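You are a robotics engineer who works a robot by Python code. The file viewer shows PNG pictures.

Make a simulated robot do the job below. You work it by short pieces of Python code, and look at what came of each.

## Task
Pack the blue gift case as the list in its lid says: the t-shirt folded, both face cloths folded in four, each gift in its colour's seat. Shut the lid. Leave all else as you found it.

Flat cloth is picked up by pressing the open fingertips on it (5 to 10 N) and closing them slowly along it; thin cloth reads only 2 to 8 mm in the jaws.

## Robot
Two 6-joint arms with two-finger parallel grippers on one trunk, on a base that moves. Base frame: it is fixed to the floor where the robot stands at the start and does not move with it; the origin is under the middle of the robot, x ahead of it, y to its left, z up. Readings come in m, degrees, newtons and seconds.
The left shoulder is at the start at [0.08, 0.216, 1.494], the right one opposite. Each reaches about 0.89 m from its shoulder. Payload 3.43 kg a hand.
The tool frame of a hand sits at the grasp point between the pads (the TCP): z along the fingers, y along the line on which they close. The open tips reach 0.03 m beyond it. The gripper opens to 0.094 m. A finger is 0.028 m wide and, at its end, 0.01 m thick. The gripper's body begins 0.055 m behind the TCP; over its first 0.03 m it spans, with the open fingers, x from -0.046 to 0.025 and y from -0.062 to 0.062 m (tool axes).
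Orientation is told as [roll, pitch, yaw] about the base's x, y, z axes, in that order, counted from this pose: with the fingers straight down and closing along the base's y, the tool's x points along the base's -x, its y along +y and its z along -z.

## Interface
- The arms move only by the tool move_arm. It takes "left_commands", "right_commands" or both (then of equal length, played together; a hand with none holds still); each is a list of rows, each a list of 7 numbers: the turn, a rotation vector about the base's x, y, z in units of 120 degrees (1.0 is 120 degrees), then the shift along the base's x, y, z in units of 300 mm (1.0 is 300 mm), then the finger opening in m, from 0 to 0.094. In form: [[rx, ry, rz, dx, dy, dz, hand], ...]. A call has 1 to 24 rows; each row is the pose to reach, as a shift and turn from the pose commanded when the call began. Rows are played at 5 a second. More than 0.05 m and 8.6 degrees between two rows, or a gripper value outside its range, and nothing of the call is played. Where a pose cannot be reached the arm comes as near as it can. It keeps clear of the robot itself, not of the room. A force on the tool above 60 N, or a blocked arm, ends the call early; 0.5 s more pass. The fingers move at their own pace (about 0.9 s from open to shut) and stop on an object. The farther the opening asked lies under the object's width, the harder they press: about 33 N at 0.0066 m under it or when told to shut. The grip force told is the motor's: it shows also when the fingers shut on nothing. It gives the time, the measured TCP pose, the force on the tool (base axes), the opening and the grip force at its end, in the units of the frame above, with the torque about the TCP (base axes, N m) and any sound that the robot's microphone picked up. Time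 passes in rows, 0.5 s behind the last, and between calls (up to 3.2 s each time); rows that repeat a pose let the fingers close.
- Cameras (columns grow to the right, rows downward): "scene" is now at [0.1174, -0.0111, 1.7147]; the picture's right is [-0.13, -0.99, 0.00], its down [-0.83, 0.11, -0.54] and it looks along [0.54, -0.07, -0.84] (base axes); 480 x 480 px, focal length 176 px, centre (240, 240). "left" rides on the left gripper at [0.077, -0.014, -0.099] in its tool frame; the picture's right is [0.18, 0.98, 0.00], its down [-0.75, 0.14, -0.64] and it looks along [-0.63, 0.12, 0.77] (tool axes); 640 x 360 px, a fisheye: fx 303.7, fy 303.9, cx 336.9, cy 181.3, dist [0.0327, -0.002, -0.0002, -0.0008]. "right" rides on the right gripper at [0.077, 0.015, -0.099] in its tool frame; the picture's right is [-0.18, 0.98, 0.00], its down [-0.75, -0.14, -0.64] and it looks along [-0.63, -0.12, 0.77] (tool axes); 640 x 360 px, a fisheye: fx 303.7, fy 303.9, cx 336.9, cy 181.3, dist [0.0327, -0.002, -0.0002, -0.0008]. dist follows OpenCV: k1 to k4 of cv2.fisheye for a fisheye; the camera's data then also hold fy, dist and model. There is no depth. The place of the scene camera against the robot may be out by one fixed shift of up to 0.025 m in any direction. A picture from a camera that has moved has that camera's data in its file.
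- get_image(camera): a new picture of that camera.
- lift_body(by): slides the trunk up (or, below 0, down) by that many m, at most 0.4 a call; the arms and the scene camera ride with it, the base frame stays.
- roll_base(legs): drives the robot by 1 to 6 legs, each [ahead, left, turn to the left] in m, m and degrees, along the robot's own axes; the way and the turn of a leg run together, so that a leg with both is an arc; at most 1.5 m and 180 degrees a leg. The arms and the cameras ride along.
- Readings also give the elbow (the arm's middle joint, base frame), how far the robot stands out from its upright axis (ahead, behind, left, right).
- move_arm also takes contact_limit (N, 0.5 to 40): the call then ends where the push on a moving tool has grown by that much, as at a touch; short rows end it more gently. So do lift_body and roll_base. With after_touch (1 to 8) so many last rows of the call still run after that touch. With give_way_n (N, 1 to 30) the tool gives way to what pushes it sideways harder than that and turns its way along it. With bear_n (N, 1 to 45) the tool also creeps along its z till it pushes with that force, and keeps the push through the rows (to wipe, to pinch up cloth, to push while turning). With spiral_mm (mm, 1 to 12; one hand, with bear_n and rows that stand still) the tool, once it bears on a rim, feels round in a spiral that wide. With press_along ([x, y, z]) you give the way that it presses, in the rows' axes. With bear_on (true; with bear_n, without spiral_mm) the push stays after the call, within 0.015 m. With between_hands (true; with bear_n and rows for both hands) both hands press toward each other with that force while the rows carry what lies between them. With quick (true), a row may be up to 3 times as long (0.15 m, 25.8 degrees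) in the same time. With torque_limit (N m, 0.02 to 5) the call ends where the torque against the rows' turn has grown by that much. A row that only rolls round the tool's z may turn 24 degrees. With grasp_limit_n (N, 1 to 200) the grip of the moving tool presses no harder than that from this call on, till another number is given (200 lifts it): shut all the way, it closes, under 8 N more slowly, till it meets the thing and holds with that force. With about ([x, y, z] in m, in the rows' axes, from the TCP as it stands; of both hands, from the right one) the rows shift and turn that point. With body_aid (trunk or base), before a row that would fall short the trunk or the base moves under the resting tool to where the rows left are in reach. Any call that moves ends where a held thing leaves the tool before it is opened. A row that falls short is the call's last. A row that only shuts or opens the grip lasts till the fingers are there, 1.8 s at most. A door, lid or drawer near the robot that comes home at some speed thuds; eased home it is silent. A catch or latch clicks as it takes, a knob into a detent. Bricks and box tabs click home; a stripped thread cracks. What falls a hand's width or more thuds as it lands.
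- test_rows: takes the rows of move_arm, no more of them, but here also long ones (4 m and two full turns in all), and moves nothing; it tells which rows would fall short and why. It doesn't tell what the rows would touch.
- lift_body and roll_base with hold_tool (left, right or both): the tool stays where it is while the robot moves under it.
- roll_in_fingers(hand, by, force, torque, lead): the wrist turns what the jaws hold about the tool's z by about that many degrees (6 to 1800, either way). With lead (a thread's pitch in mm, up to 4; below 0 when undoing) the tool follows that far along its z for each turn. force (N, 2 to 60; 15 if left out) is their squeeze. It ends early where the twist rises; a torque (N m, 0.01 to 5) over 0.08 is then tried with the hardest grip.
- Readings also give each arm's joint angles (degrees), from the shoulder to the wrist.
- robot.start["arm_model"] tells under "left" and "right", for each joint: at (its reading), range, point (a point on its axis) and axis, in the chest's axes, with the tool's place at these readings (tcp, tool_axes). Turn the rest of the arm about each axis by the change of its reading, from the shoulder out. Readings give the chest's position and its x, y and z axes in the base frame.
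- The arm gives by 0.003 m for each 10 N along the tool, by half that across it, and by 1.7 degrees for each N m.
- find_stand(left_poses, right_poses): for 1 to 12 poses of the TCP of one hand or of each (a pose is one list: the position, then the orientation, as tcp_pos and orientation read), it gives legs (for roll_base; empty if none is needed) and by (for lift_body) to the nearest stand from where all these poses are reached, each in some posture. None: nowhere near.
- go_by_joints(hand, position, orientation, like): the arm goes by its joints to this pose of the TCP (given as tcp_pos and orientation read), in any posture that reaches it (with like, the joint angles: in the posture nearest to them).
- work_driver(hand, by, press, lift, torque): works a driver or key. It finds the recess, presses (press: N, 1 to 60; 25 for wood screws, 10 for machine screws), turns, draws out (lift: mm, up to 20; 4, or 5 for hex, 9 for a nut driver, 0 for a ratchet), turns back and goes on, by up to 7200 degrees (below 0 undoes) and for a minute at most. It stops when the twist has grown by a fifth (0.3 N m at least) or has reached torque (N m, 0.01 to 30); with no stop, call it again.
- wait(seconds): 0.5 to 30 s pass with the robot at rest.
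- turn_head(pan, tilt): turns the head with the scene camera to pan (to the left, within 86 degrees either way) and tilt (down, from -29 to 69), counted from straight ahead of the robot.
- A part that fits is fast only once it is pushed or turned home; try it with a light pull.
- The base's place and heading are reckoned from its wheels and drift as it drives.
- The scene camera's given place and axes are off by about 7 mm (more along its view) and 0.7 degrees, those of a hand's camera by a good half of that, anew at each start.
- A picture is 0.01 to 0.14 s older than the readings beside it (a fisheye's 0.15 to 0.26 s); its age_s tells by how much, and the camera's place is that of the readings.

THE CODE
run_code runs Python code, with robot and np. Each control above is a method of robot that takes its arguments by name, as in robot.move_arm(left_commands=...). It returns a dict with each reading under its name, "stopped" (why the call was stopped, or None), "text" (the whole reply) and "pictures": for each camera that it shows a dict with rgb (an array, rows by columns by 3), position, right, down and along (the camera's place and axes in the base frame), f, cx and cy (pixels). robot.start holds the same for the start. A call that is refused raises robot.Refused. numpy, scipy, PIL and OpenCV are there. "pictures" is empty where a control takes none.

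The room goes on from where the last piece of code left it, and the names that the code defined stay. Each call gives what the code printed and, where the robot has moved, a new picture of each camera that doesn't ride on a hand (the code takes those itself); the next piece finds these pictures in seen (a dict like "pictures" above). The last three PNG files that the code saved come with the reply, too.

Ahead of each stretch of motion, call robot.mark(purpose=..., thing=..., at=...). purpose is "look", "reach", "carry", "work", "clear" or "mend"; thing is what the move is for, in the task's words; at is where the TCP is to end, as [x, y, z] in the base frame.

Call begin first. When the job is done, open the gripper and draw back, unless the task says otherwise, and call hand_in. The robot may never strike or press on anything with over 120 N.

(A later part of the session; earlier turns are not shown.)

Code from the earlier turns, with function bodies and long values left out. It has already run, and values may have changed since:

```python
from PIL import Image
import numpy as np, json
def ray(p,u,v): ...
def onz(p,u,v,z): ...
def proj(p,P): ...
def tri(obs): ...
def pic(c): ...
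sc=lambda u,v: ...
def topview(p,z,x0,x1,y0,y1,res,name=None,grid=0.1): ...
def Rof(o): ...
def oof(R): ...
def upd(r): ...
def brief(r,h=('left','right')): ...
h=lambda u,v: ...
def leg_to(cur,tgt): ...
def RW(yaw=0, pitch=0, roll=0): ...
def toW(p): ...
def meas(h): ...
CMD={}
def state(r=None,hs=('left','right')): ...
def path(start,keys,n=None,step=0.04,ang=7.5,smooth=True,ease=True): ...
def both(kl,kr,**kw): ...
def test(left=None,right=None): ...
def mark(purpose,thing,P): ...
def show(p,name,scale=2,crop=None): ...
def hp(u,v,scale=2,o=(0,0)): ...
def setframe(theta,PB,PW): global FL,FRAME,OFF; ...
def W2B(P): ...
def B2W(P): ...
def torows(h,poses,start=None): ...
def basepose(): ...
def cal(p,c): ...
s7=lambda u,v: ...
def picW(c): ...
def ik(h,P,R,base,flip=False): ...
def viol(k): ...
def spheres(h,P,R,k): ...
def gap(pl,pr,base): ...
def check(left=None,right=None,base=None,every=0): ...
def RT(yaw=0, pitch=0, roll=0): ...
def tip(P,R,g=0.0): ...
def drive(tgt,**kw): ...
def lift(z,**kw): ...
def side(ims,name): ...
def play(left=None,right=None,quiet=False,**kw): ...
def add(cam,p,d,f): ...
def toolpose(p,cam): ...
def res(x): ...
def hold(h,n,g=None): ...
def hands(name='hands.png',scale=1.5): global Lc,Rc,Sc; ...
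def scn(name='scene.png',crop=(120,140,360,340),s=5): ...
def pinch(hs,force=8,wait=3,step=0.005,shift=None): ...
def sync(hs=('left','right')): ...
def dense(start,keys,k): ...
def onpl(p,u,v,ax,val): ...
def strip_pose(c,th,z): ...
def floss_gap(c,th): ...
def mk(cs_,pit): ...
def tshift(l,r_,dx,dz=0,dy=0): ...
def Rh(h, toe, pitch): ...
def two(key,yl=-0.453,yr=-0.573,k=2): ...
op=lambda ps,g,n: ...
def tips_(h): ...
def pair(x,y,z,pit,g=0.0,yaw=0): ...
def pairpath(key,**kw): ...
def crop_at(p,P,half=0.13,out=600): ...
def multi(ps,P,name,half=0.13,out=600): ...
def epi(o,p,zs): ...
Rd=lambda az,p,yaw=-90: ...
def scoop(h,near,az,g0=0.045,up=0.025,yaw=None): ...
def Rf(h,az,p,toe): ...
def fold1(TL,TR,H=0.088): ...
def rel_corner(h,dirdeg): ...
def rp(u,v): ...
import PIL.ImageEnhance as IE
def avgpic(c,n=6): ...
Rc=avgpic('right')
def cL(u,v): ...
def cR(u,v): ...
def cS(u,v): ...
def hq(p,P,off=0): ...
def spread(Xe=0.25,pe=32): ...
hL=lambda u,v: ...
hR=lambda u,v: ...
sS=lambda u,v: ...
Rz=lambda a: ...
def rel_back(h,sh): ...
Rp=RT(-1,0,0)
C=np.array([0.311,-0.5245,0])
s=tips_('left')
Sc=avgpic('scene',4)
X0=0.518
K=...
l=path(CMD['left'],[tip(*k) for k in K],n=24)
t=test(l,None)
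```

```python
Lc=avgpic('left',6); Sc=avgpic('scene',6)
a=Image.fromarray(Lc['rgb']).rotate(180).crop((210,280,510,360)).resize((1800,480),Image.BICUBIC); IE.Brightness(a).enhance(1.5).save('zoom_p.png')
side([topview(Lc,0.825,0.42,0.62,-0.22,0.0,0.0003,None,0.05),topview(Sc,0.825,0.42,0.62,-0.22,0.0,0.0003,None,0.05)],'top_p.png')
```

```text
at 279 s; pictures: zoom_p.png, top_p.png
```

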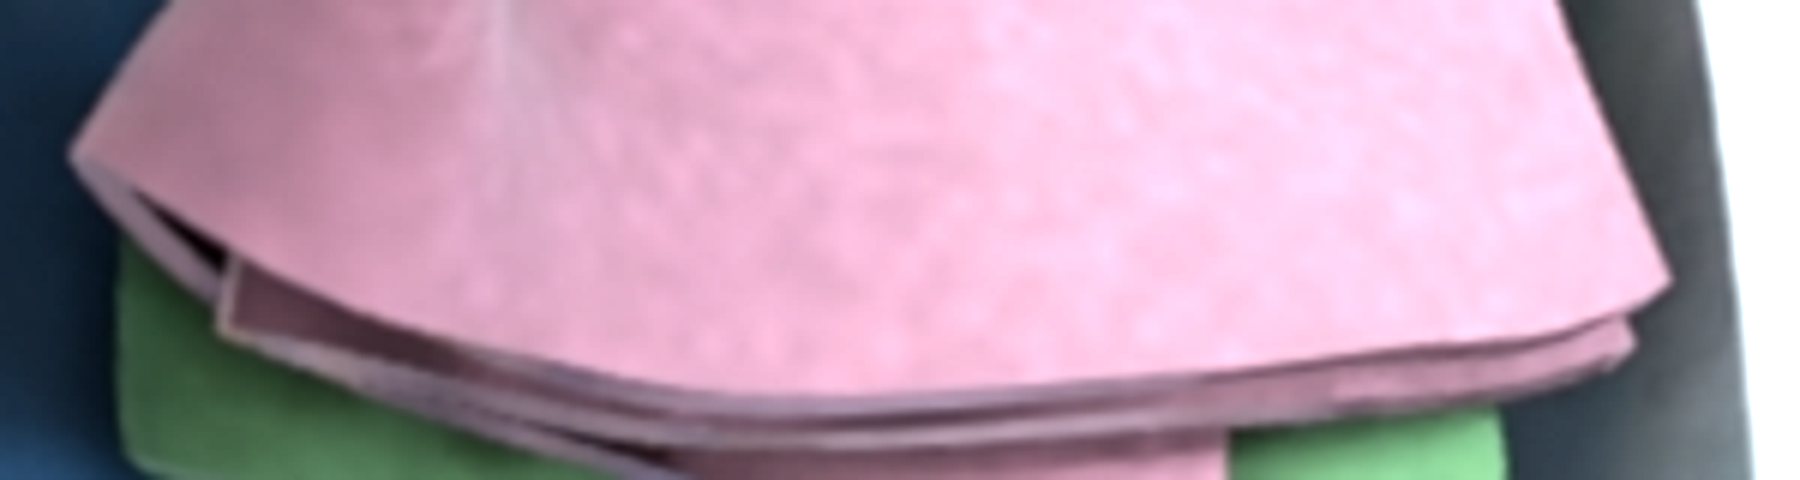

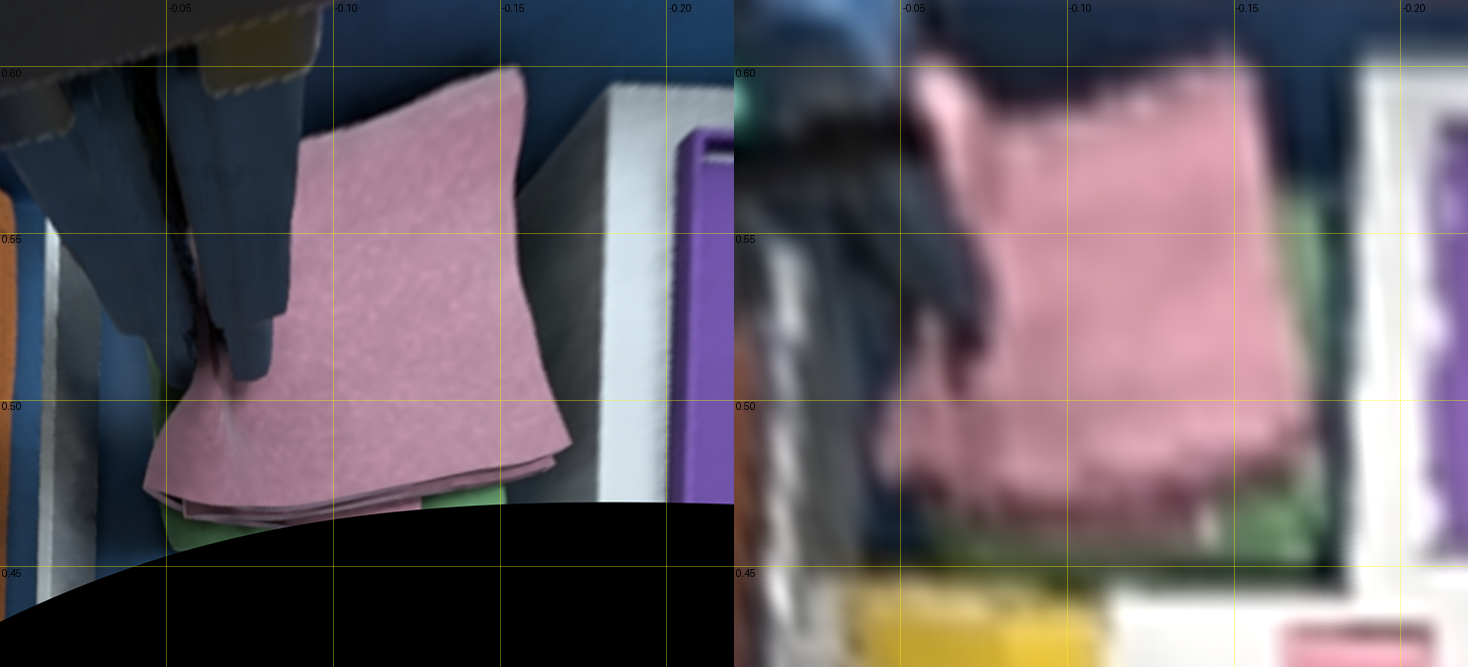

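```python
for nm,uv,ys in(('right half near',(1372,268),(-0.52,-0.535,-0.55)),('right half far',(1495,287),(-0.52,-0.535,-0.55)),('left half near',(1358,212),(-0.47,-0.49,-0.51))):
    print(nm,[np.round(onpl(Rc,*hR(*uv),1,y),3) for y in ys])
# left camera at that time
def campose_at(p,h,P,R):
    P0,R0=meas(h)[:2]; q=dict(p); M=R@R0.T
    q['position']=P+M@(np.array(p['position'])-P0)
    for k in('right','down','along'): q[k]=M@np.array(p[k])
    return q
print([k for k in Lc.keys()])
Lo=campose_at(Lc,'left',np.array([0.3152,-0.5139,0.9326]),RW(-0.9,1.8,0.4))
print(tri([(Lo,*hL(492,533)),(Rc,*hR(1372,268))]),tri([(Lo,*hL(378,538)),(Rc,*hR(1358,212))]),tri([(Lo,*hL(540,360)),(Rc,*hR(1495,287))]))
im=Image.open('hands_o.png'); side([im.crop((300,340,580,540)).resize((840,600),Image.BICUBIC),im.crop((1320,150,1540,320)).resize((776,600),Image.BICUBIC)],'zoom_o.png')
```

```text
right half near [array([ 0.286, -0.52 ,  0.784]), array([ 0.278, -0.535,  0.795]), array([ 0.27 , -0.55 ,  0.805])]
right half far [array([ 0.413, -0.52 ,  0.794]), array([ 0.398, -0.535,  0.804]), array([ 0.383, -0.55 ,  0.814])]
left half near [array([ 0.274, -0.47 ,  0.804]), array([ 0.266, -0.49 ,  0.815]), array([ 0.257, -0.51 ,  0.826])]
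['position', 'right', 'down', 'along', 'f', 'cx', 'cy', 'fy', 'dist', 'model', 'age_s', 'rgb']
(array([ 0.2769, -0.5402,  0.7984]), array([0.0015, 0.0015])) (array([ 0.2644, -0.4925,  0.8165]), array([0.0001, 0.0001])) (array([ 0.3713, -0.5559,  0.8167]), array([0.0053, 0.0053]))
at 279 s; pictures: zoom_o.png
```

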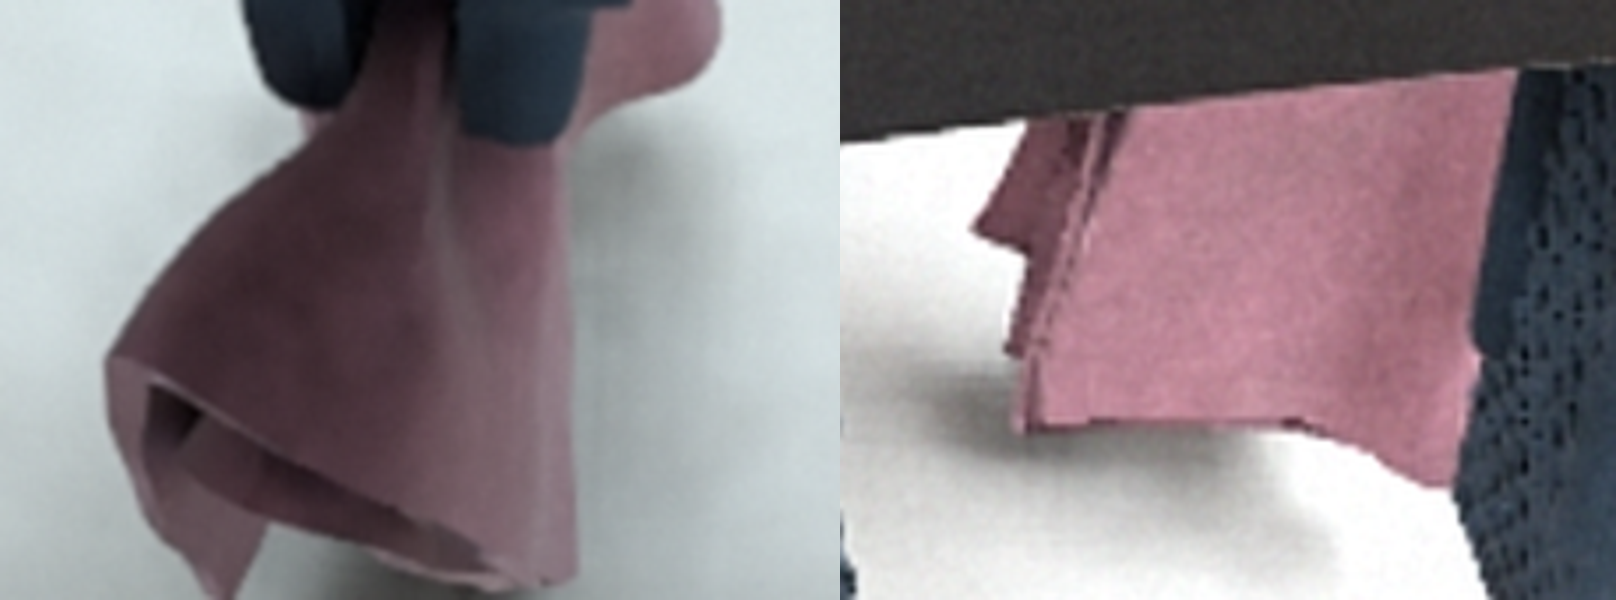

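```python
R1=RT(-3,5,-8)
l=path(CMD['left'],[tip((0.513,-0.057,0.823),R1)],n=3)
mark('carry','pink face cloth',l[-1][0]); play(l); hands('hands_q.png')
```

```text
t 279.6 stopped: None []
  left [ 0.5095 -0.0517  0.8511] yaw -2.2 pitch 5.4 roll -7.8 F [ 1.3 -0.6  0.6] w 0.0086 ff 31.2 q [6.3, 39.6, 0.0, 55.1, 8.5, -90.5, -8.4]
at 280 s; pictures: scene, hands_q.png
```

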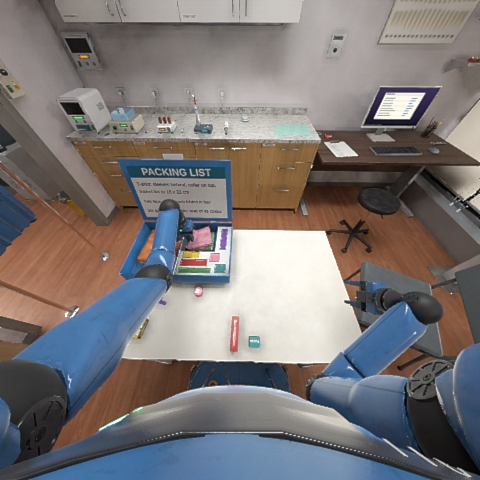

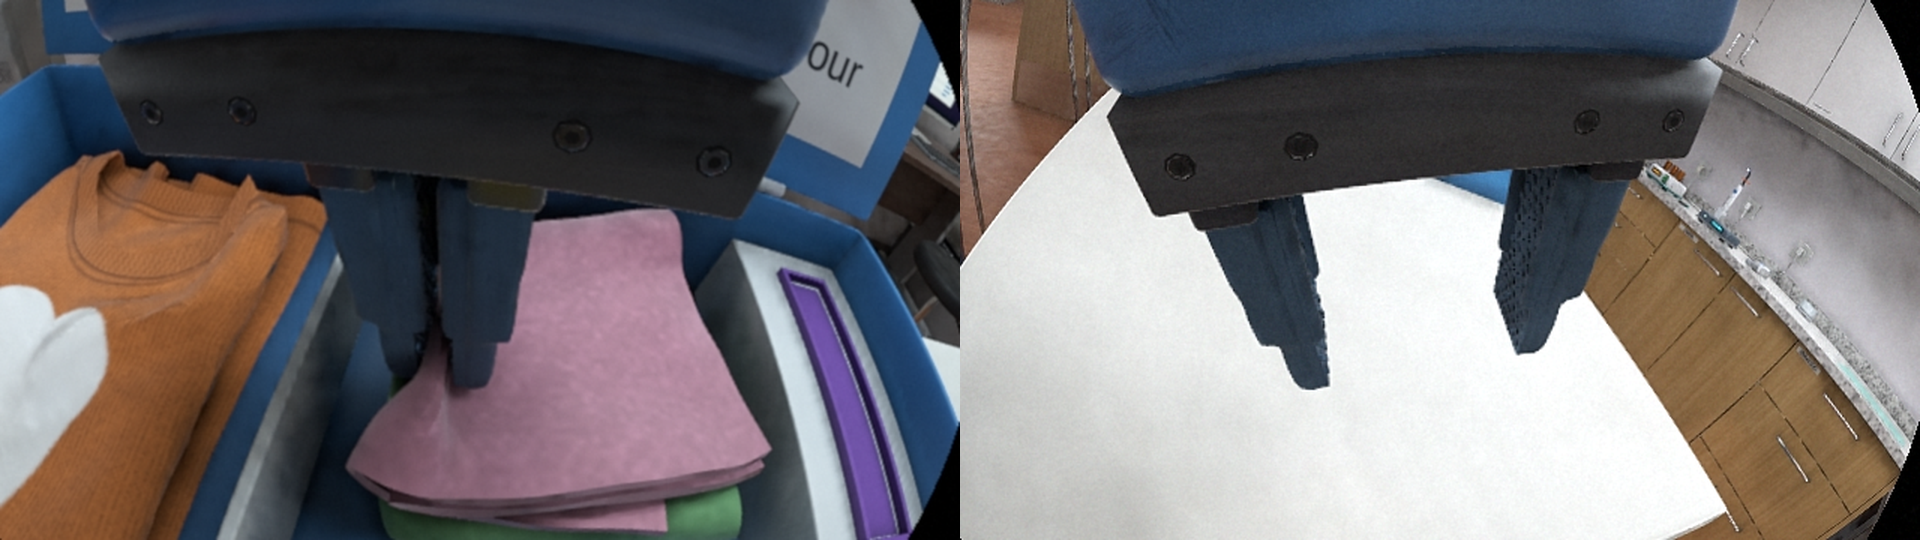

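```python
Lc=avgpic('left',6); Sc=avgpic('scene',6)
print('low end',onz(Lc,*hL(667,530),0.808),'top end',onz(Lc,*hL(771,452),0.823),'2nd',onz(Lc,*hL(764,466),0.82),'crease',onz(Lc,*hL(347,466),0.822))
a=Image.fromarray(Lc['rgb']).rotate(180).crop((220,280,520,360)).resize((1800,480),Image.BICUBIC); IE.Brightness(a).enhance(1.5).save('zoom_q.png')
side([topview(Lc,0.82,0.42,0.62,-0.22,0.0,0.0003,None,0.05),topview(Sc,0.82,0.42,0.62,-0.22,0.0,0.0003,None,0.05)],'top_q.png')
```

```text
low end [ 0.46497331 -0.13422845  0.808     ] top end [ 0.48763838 -0.17055182  0.823     ] 2nd [ 0.4836848  -0.16878876  0.82      ] crease [ 0.46737699 -0.03708906  0.822     ]
at 280 s; pictures: zoom_q.png, top_q.png
```

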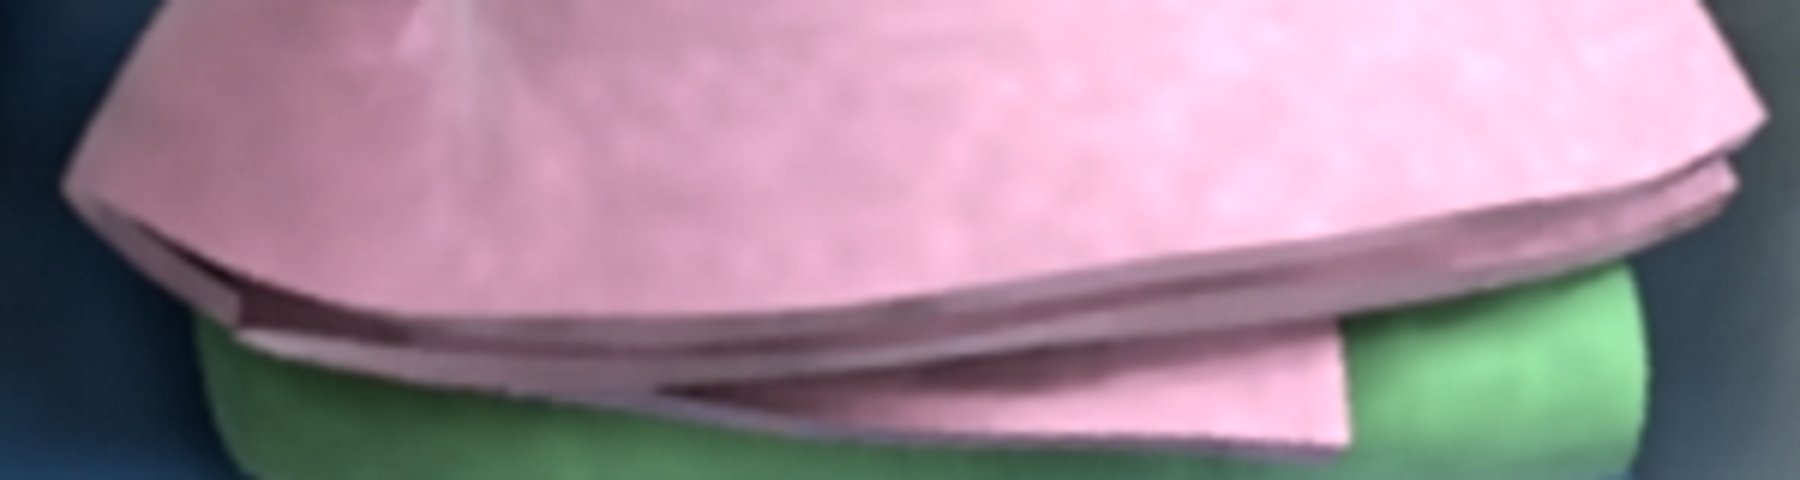

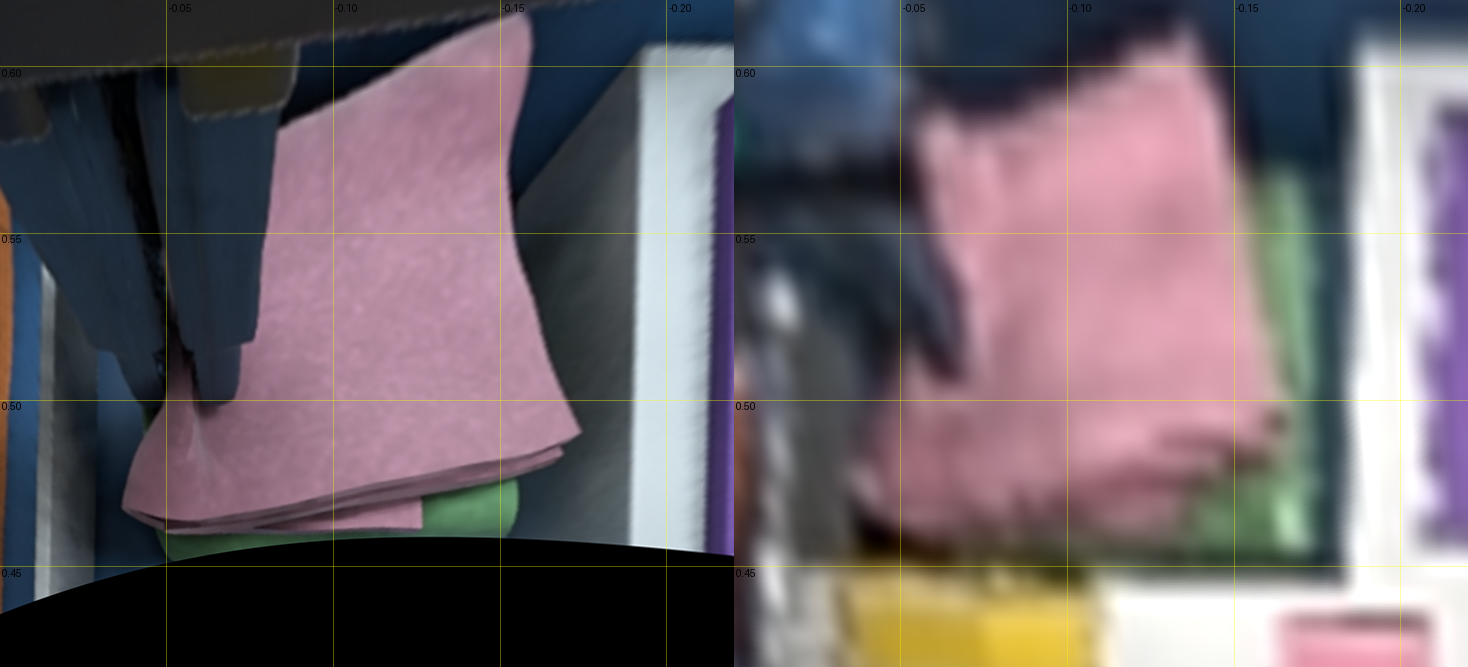

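```python
X0=0.513
K=[((X0,-0.052,0.87),RT(-2,6,-6)),((X0,-0.04,0.93),RT(-2,7,-2)),((X0,-0.005,0.968),RT(-2,9,0)),((X0,0.028,0.955),RT(-2,9,2)),((X0,0.018,0.935),RT(-2,8,4))]
l=path(CMD['left'],[tip(*k) for k in K],n=13)
print(len(l),check(l,None,every=4)); t=test(l,None); print(t)
if 'every row is in reach' in t:
    mark('mend','pink face cloth',l[-1][0]); play(l); hands('hands_r.png'); scn('scn_r.png',(150,190,260,290),8)
```

```text
0 [ 0.51 -0.05  0.87] [  6.  40.  58.  -8. -93.   8.] 0.632 | [ 0.2  -0.71  0.92] [  52.   -6.  128.   31. -107. -126.] 0.366 gap 0.328 el z 1.06 0.96
4 [ 0.51 -0.04  0.93] [   6.   40.   69.   -5. -103.    6.] 0.602 | [ 0.2  -0.71  0.92] [  52.   -6.  128.   31. -107. -126.] 0.366 gap 0.327 el z 1.07 0.96
8 [ 0.51 -0.01  1.  ] [   8.   42.   77.   -1. -110.    9.] 0.579 | [ 0.2  -0.71  0.92] [  52.   -6.  128.   31. -107. -126.] 0.366 gap 0.332 el z 1.08 0.96
12 [0.51 0.02 0.96] [   9.   41.   73.    3. -105.   12.] 0.592 | [ 0.2  -0.71  0.92] [  52.   -6.  128.   31. -107. -126.] 0.366 gap 0.332 el z 1.07 0.96
worst violation L -2.5 R -5.5, gap 0.327
13 [np.float64(-2.53399827822939), np.float64(-5.549656814519679), np.float64(0.32723513280593053)]
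every row is in reach
t 282.7 stopped: None []
  left [0.507  0.0175 0.962 ] yaw -2.3 pitch 7.9 roll 4.6 F [-1.1  2.1  0.4] w 0.0084 ff 30.7 q [8.9, 40.7, 0.0, 73.3, -3.1, -105.4, -11.9]
at 283 s; pictures: scene, hands_r.png, scn_r.png
```

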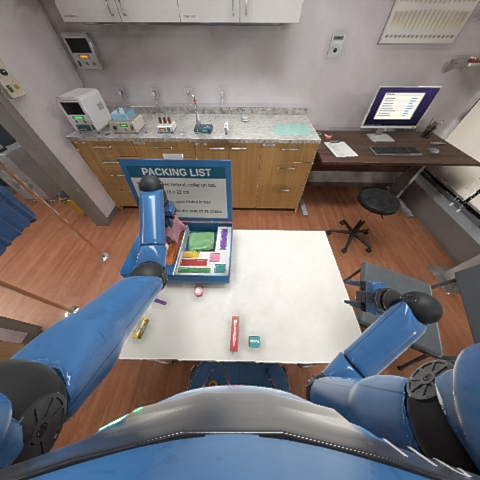

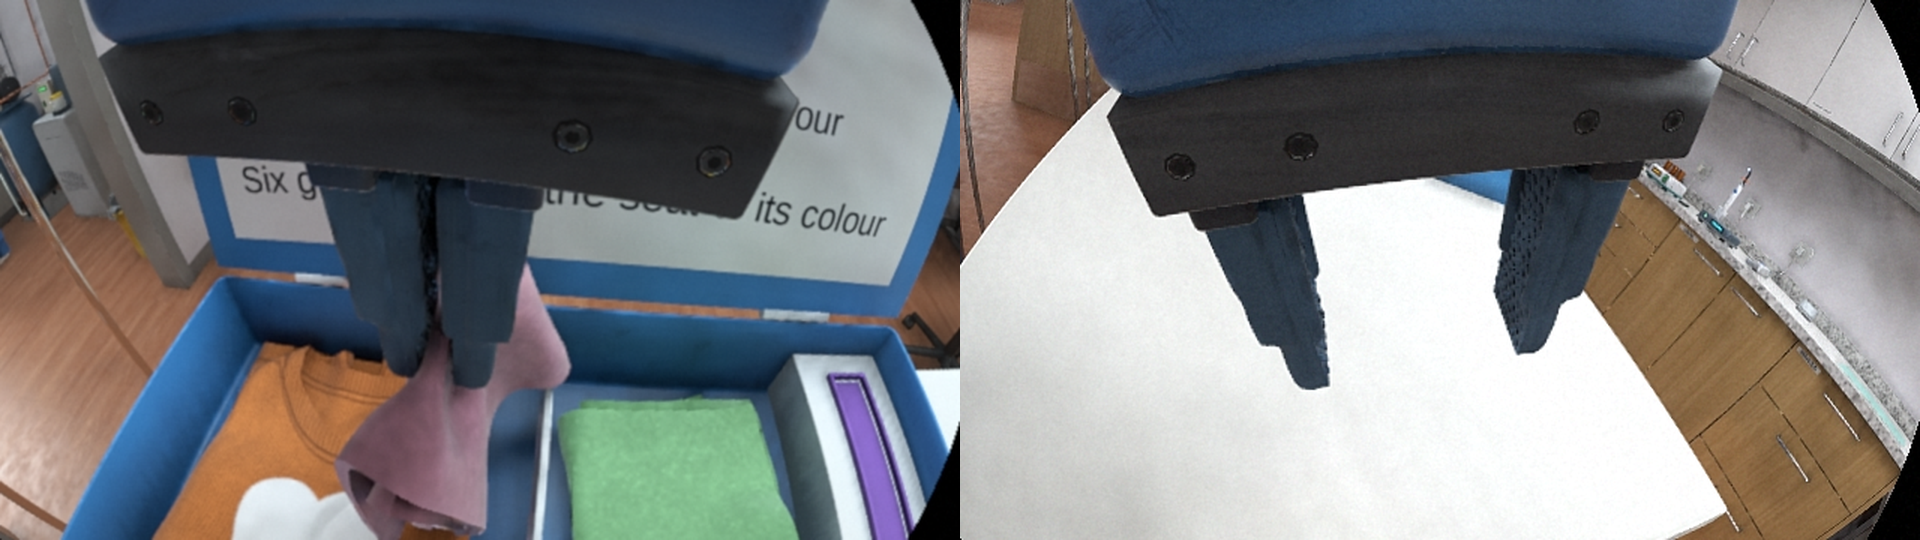

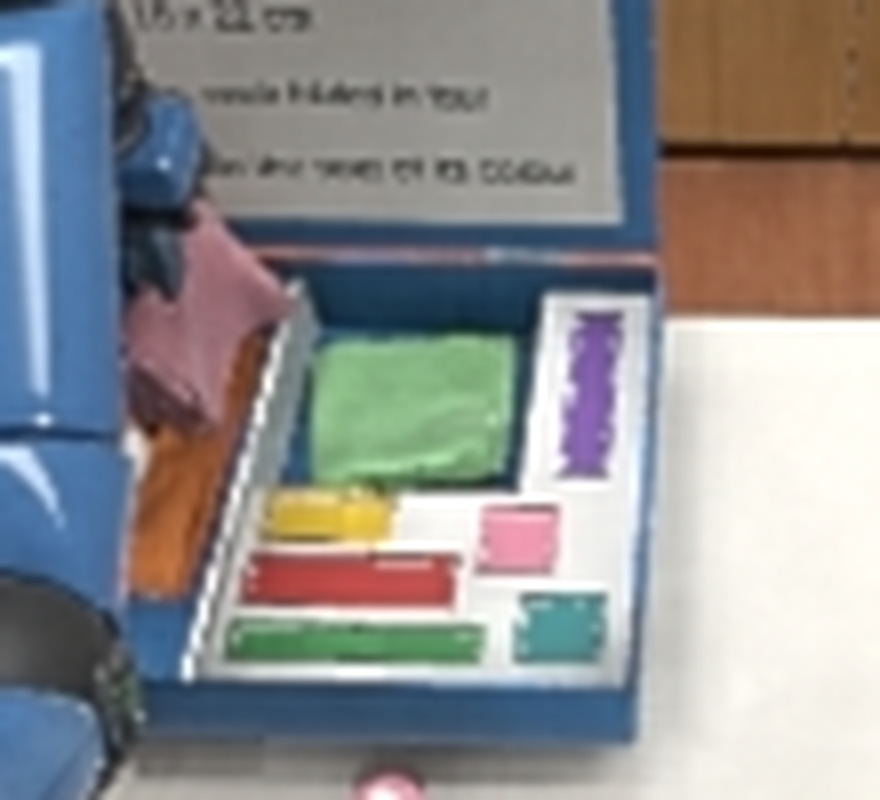

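```python
Lc=avgpic('left',4); Sc=avgpic('scene',4)
sS=lambda u,v:(150+(u+0.5)/8-0.5,190+(v+0.5)/8-0.5)
print('far right corner',tri([(Lc,*hL(570,380)),(Sc,*sS(291,308))]))
print('near right corner',tri([(Lc,*hL(486,530)),(Sc,*sS(215,432))]))
print('divider',onz(Lc,*hL(548,395),0.85),onz(Lc,*hL(540,530),0.85))
print('green',[np.round(onz(Lc,*hL(*uv),0.803),3) for uv in((560,415),(585,400),(752,401),(798,535),(573,535))])
print('tray',[np.round(onz(Lc,*hL(*uv),0.824),3) for uv in((793,355),(873,356),(836,535))])
```

```text
far right corner (array([ 0.5609, -0.0314,  0.8527]), array([0.0039, 0.0039]))
near right corner (array([0.4822, 0.0041, 0.8344]), array([0.001, 0.001]))
divider [ 0.54828757 -0.01954433  0.85      ] [ 0.48060538 -0.01902733  0.85      ]
green [array([ 0.565, -0.031,  0.803]), array([ 0.576, -0.047,  0.803]), array([ 0.579, -0.161,  0.803]), array([ 0.487, -0.172,  0.803]), array([ 0.492, -0.04 ,  0.803])]
tray [array([ 0.601, -0.19 ,  0.824]), array([ 0.6  , -0.265,  0.824]), array([ 0.479, -0.182,  0.824])]
at 284 s; pictures: none, as the robot has not moved
```

```python
K=[((X0,0.036,0.924),RT(-2,7,14)),((X0,0.01,0.914),RT(-2,6,17)),((X0,-0.04,0.90),RT(-2,6,18)),((X0,-0.085,0.879),RT(-2,5,19)),((X0,-0.125,0.856),RT(-2,5,19)),((X0,-0.146,0.841),RT(-2,5,18)),((X0,-0.153,0.833),RT(-2,5,17))]
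l=dense(CMD['left'],[tip(*k) for k in K[:1]],3); l+=path(l[-1],[tip(*k) for k in K[1:]],n=15)
print(len(l),check(l,None,every=4)); t=test(l,None); print(t)
if 'every row is in reach' in t:
    mark('carry','pink face cloth',l[-1][0]); play(l); hands('hands_s.png'); scn('scn_s.png',(150,190,260,290),8)
```

```text
0 [0.51 0.02 0.96] [   8.   41.   72.    6. -105.   13.] 0.593 | [ 0.2  -0.71  0.92] [  52.   -6.  128.   31. -107. -126.] 0.366 gap 0.331 el z 1.07 0.96
4 [0.51 0.01 0.94] [   4.   40.   70.   16. -102.   11.] 0.601 | [ 0.2  -0.71  0.92] [  52.   -6.  128.   31. -107. -126.] 0.366 gap 0.325 el z 1.07 0.96
8 [ 0.51 -0.05  0.93] [  -3.   40.   68.   19. -101.    5.] 0.607 | [ 0.2  -0.71  0.92] [  52.   -6.  128.   31. -107. -126.] 0.366 gap 0.316 el z 1.06 0.96
12 [ 0.51 -0.11  0.9 ] [ -9.  41.  60.  20. -98.  -3.] 0.626 | [ 0.2  -0.71  0.92] [  52.   -6.  128.   31. -107. -126.] 0.366 gap 0.308 el z 1.07 0.96
16 [ 0.51 -0.15  0.87] [-13.  43.  52.  19. -93.  -9.] 0.645 | [ 0.2  -0.71  0.92] [  52.   -6.  128.   31. -107. -126.] 0.366 gap 0.302 el z 1.08 0.96
17 [ 0.51 -0.16  0.86] [-13.  43.  50.  18. -91. -10.] 0.649 | [ 0.2  -0.71  0.92] [  52.   -6.  128.   31. -107. -126.] 0.366 gap 0.301 el z 1.08 0.96
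worst violation L -8.4 R -5.5, gap 0.301
18 [np.float64(-8.438807457225138), np.float64(-5.524076570015595), np.float64(0.30140115830334213)]
every row is in reach
t 287.9 stopped: None []
  left [ 0.5091 -0.1601  0.8597] yaw -3.2 pitch 4.3 roll 17.5 F [ 0.8 -0.1  1.2] w 0.008 ff 29.9 q [-13.1, 42.5, 0.0, 50.1, -18.0, -91.4, 10.0]
at 288 s; pictures: scene, hands_s.png, scn_s.png
```

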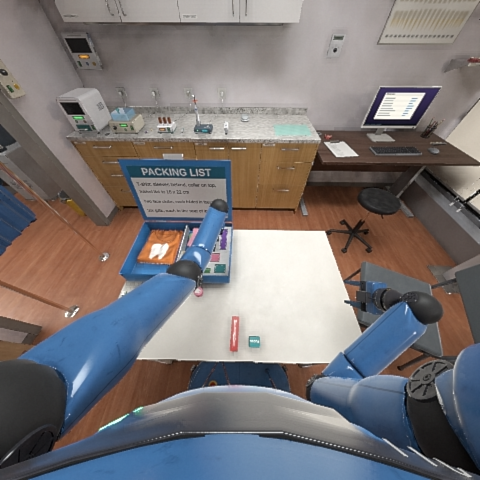

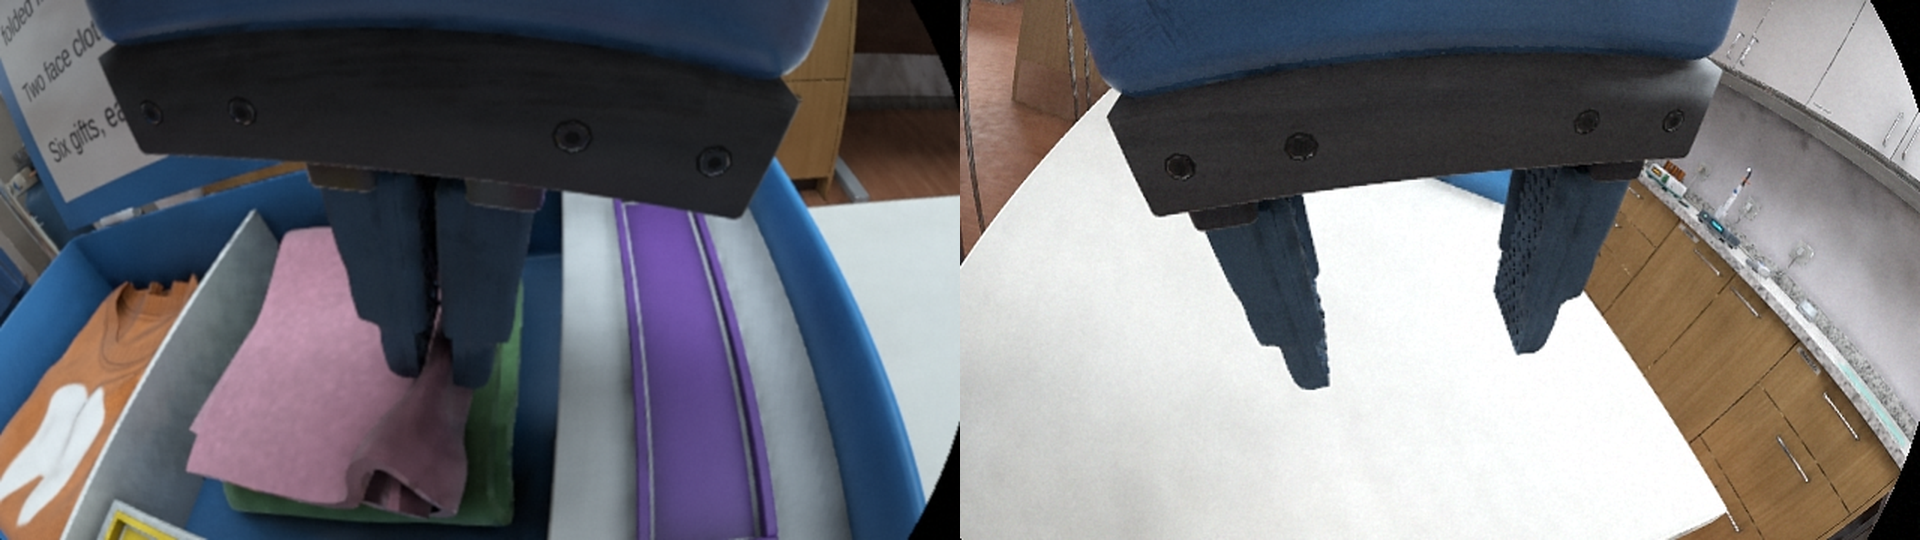

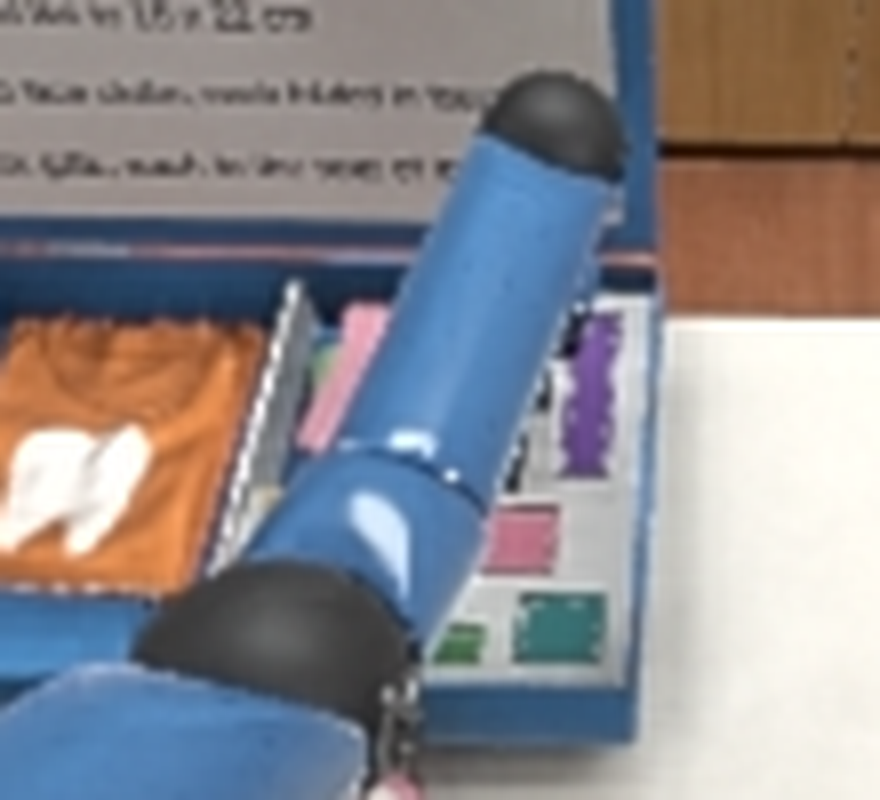

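```python
Lc=avgpic('left',6); Sc=avgpic('scene',4)
print('near end',tri([(Lc,*hL(188,470)),(Sc,*sS(302,443))]),'far end',tri([(Lc,*hL(285,232)),(Sc,*sS(346,304))]))
for uv in((191,428),(365,458),(345,505),(455,515),(466,440)): print(uv,[np.round(onz(Lc,*hL(*uv),z),3) for z in(0.81,0.825,0.84)])
a=Image.fromarray(Lc['rgb']).rotate(180).crop((110,140,380,360)).resize((1350,1100),Image.BICUBIC); IE.Brightness(a).enhance(1.7).save('zoom_s.png')
```

```text
near end (array([ 0.4679, -0.0531,  0.8268]), array([0.0089, 0.0089])) far end (array([ 0.58  , -0.0596,  0.8362]), array([0.0028, 0.0028]))
(191, 428) [array([ 0.483, -0.033,  0.81 ]), array([ 0.477, -0.052,  0.825]), array([ 0.471, -0.072,  0.84 ])]
(365, 458) [array([ 0.481, -0.122,  0.81 ]), array([ 0.475, -0.131,  0.825]), array([ 0.469, -0.14 ,  0.84 ])]
(345, 505) [array([ 0.464, -0.119,  0.81 ]), array([ 0.46 , -0.129,  0.825]), array([ 0.456, -0.138,  0.84 ])]
(455, 515) [array([ 0.465, -0.156,  0.81 ]), array([ 0.461, -0.161,  0.825]), array([ 0.457, -0.166,  0.84 ])]
(466, 440) [array([ 0.489, -0.155,  0.81 ]), array([ 0.482, -0.16 ,  0.825]), array([ 0.475, -0.165,  0.84 ])]
at 288 s; pictures: zoom_s.png
```

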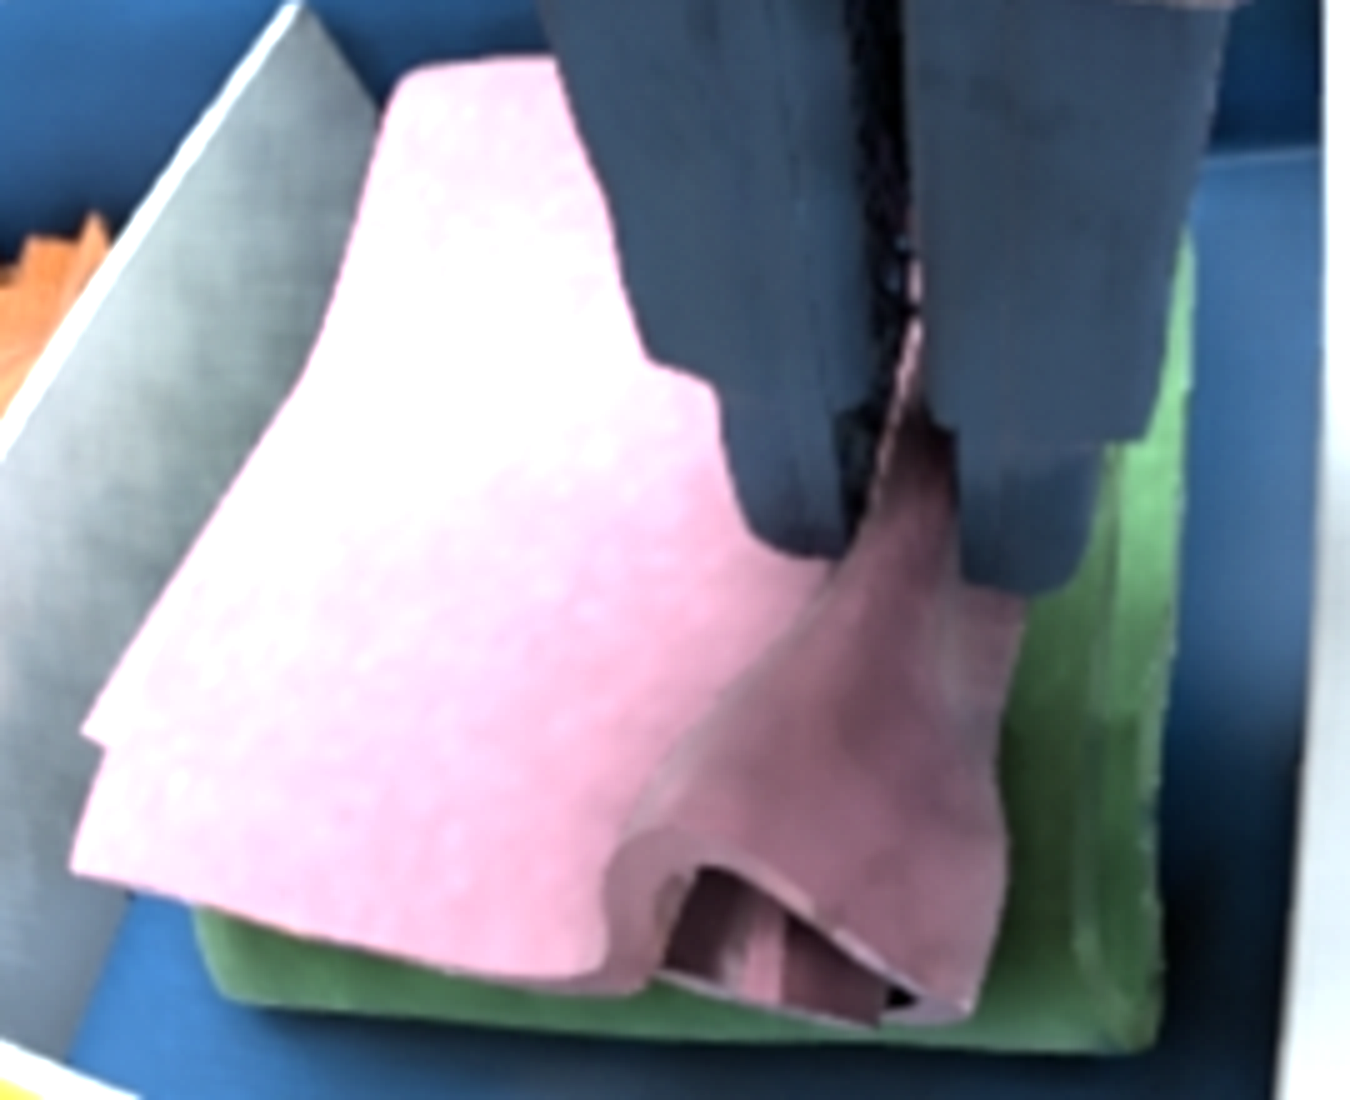

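```python
R1=RT(-2,5,20); s=tips_('left'); print(s)
l=[tip(s+[0,-0.003,0.001],R1,0.024),tip(s+[0,-0.006,0.003],R1,0.024),tip(s+[-0.002,-0.013,0.005],R1,0.024),tip(s+[-0.006,-0.022,0.008],R1,0.024),tip(s+[-0.01,-0.032,0.012],R1,0.026),tip(s+[-0.014,-0.038,0.022],R1,0.03)]
l+=path(l[-1],[tip((0.47,-0.18,0.89),RT(-2,6,10),0.05),tip((0.40,-0.13,0.905),RT(0,5,0),0.075)],n=8)
print(len(l),check(l,None)); t=test(l,None); print(t)
if 'every row is in reach' in t:
    mark('clear','pink face cloth',l[-1][0]); play(l); hands('hands_t.png'); scn('scn_t.png',(150,190,260,290),8)
```

```text
[ 0.513 -0.153  0.833]
worst violation L 4.1 R -5.5, gap 0.290
14 [np.float64(4.111399577901693), np.float64(-5.531183805112136), np.float64(0.290109723242403)]
left hand would fall short: row 14 (row 14: joint 5 at its end (1 is at the shoulder); short by 0.018 m and 2.0 degrees; the last pose is in reach with the trunk moved by 0.05 m; with body_aid the robot looks for a place from which the rows are in reach)
at 288 s; pictures: scene
```

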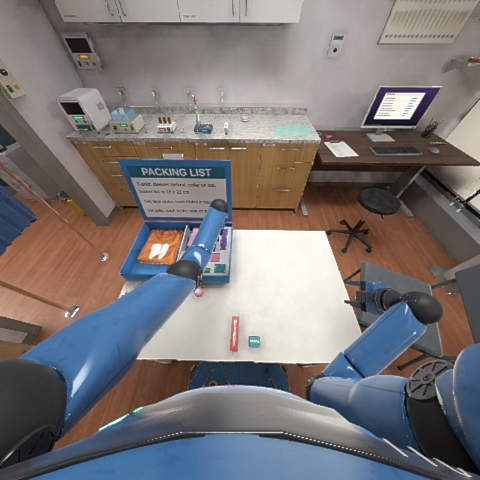

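```python
l=l[:6]+path(l[5],[tip((0.475,-0.18,0.885),RT(-2,7,10),0.055),tip((0.425,-0.14,0.895),RT(0,7,0),0.08)],n=7)
print(len(l),check(l,None)); t=test(l,None); print(t)
if 'every row is in reach' in t:
    mark('clear','pink face cloth',l[-1][0]); play(l); hands('hands_t.png'); scn('scn_t.png',(150,190,260,290),8)
```

```text
worst violation L -1.2 R -5.5, gap 0.290
13 [np.float64(-1.167934221573276), np.float64(-5.531183805112136), np.float64(0.290109723242403)]
every row is in reach
t 291.0 stopped: None []
  left [ 0.4195 -0.1384  0.9227] yaw 0.1 pitch 7.0 roll 0.0 F [-0.   0.5 -0.4] w 0.08 ff 0.0 q [-6.2, 24.8, 0.0, 93.9, -0.9, -111.8, 6.0]
at 291 s; pictures: scene, hands_t.png, scn_t.png
```

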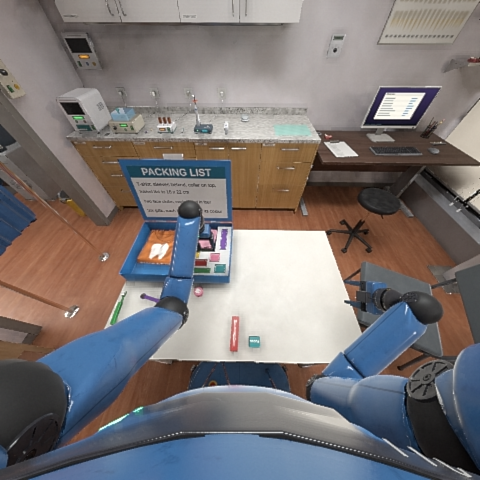

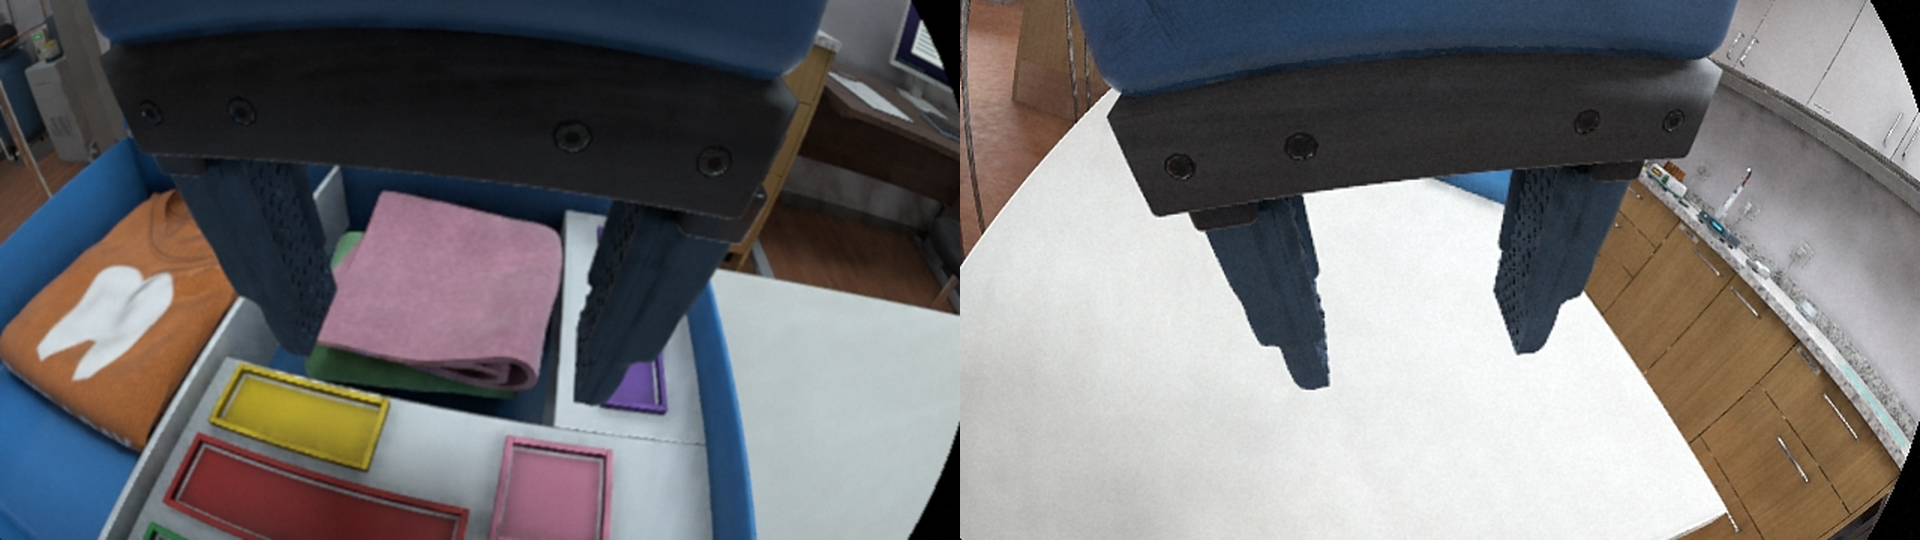

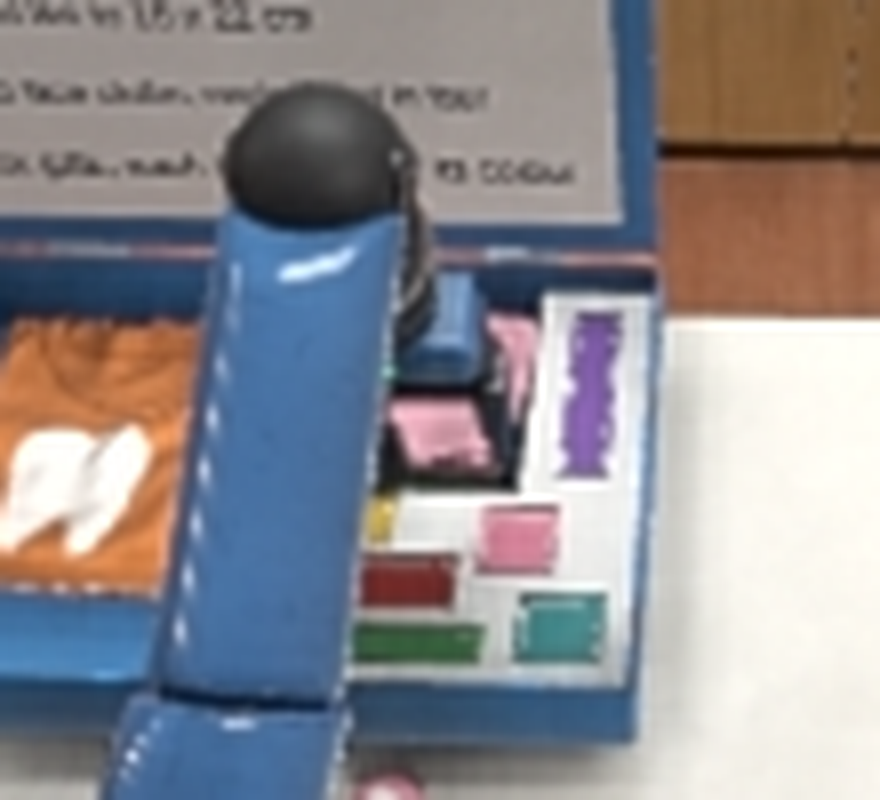

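```python
Lc=avgpic('left',8); Sc=avgpic('scene',6); L_t=Lc; S_t=Sc
a=Image.fromarray(Lc['rgb']).rotate(180).crop((190,115,390,285)).resize((1200,1020),Image.BICUBIC); IE.Brightness(a).enhance(1.5).save('zoom_t.png')
a=Image.fromarray(Lc['rgb']).rotate(180).crop((90,220,470,360)).resize((1900,700),Image.BICUBIC); IE.Brightness(a).enhance(1.3).save('zoom_t2.png')
topview(Lc,0.831,0.33,0.62,-0.28,0.0,0.00025,'top_t.png',0.02)
```

```text
at 291 s; pictures: zoom_t.png, zoom_t2.png, top_t.png
```

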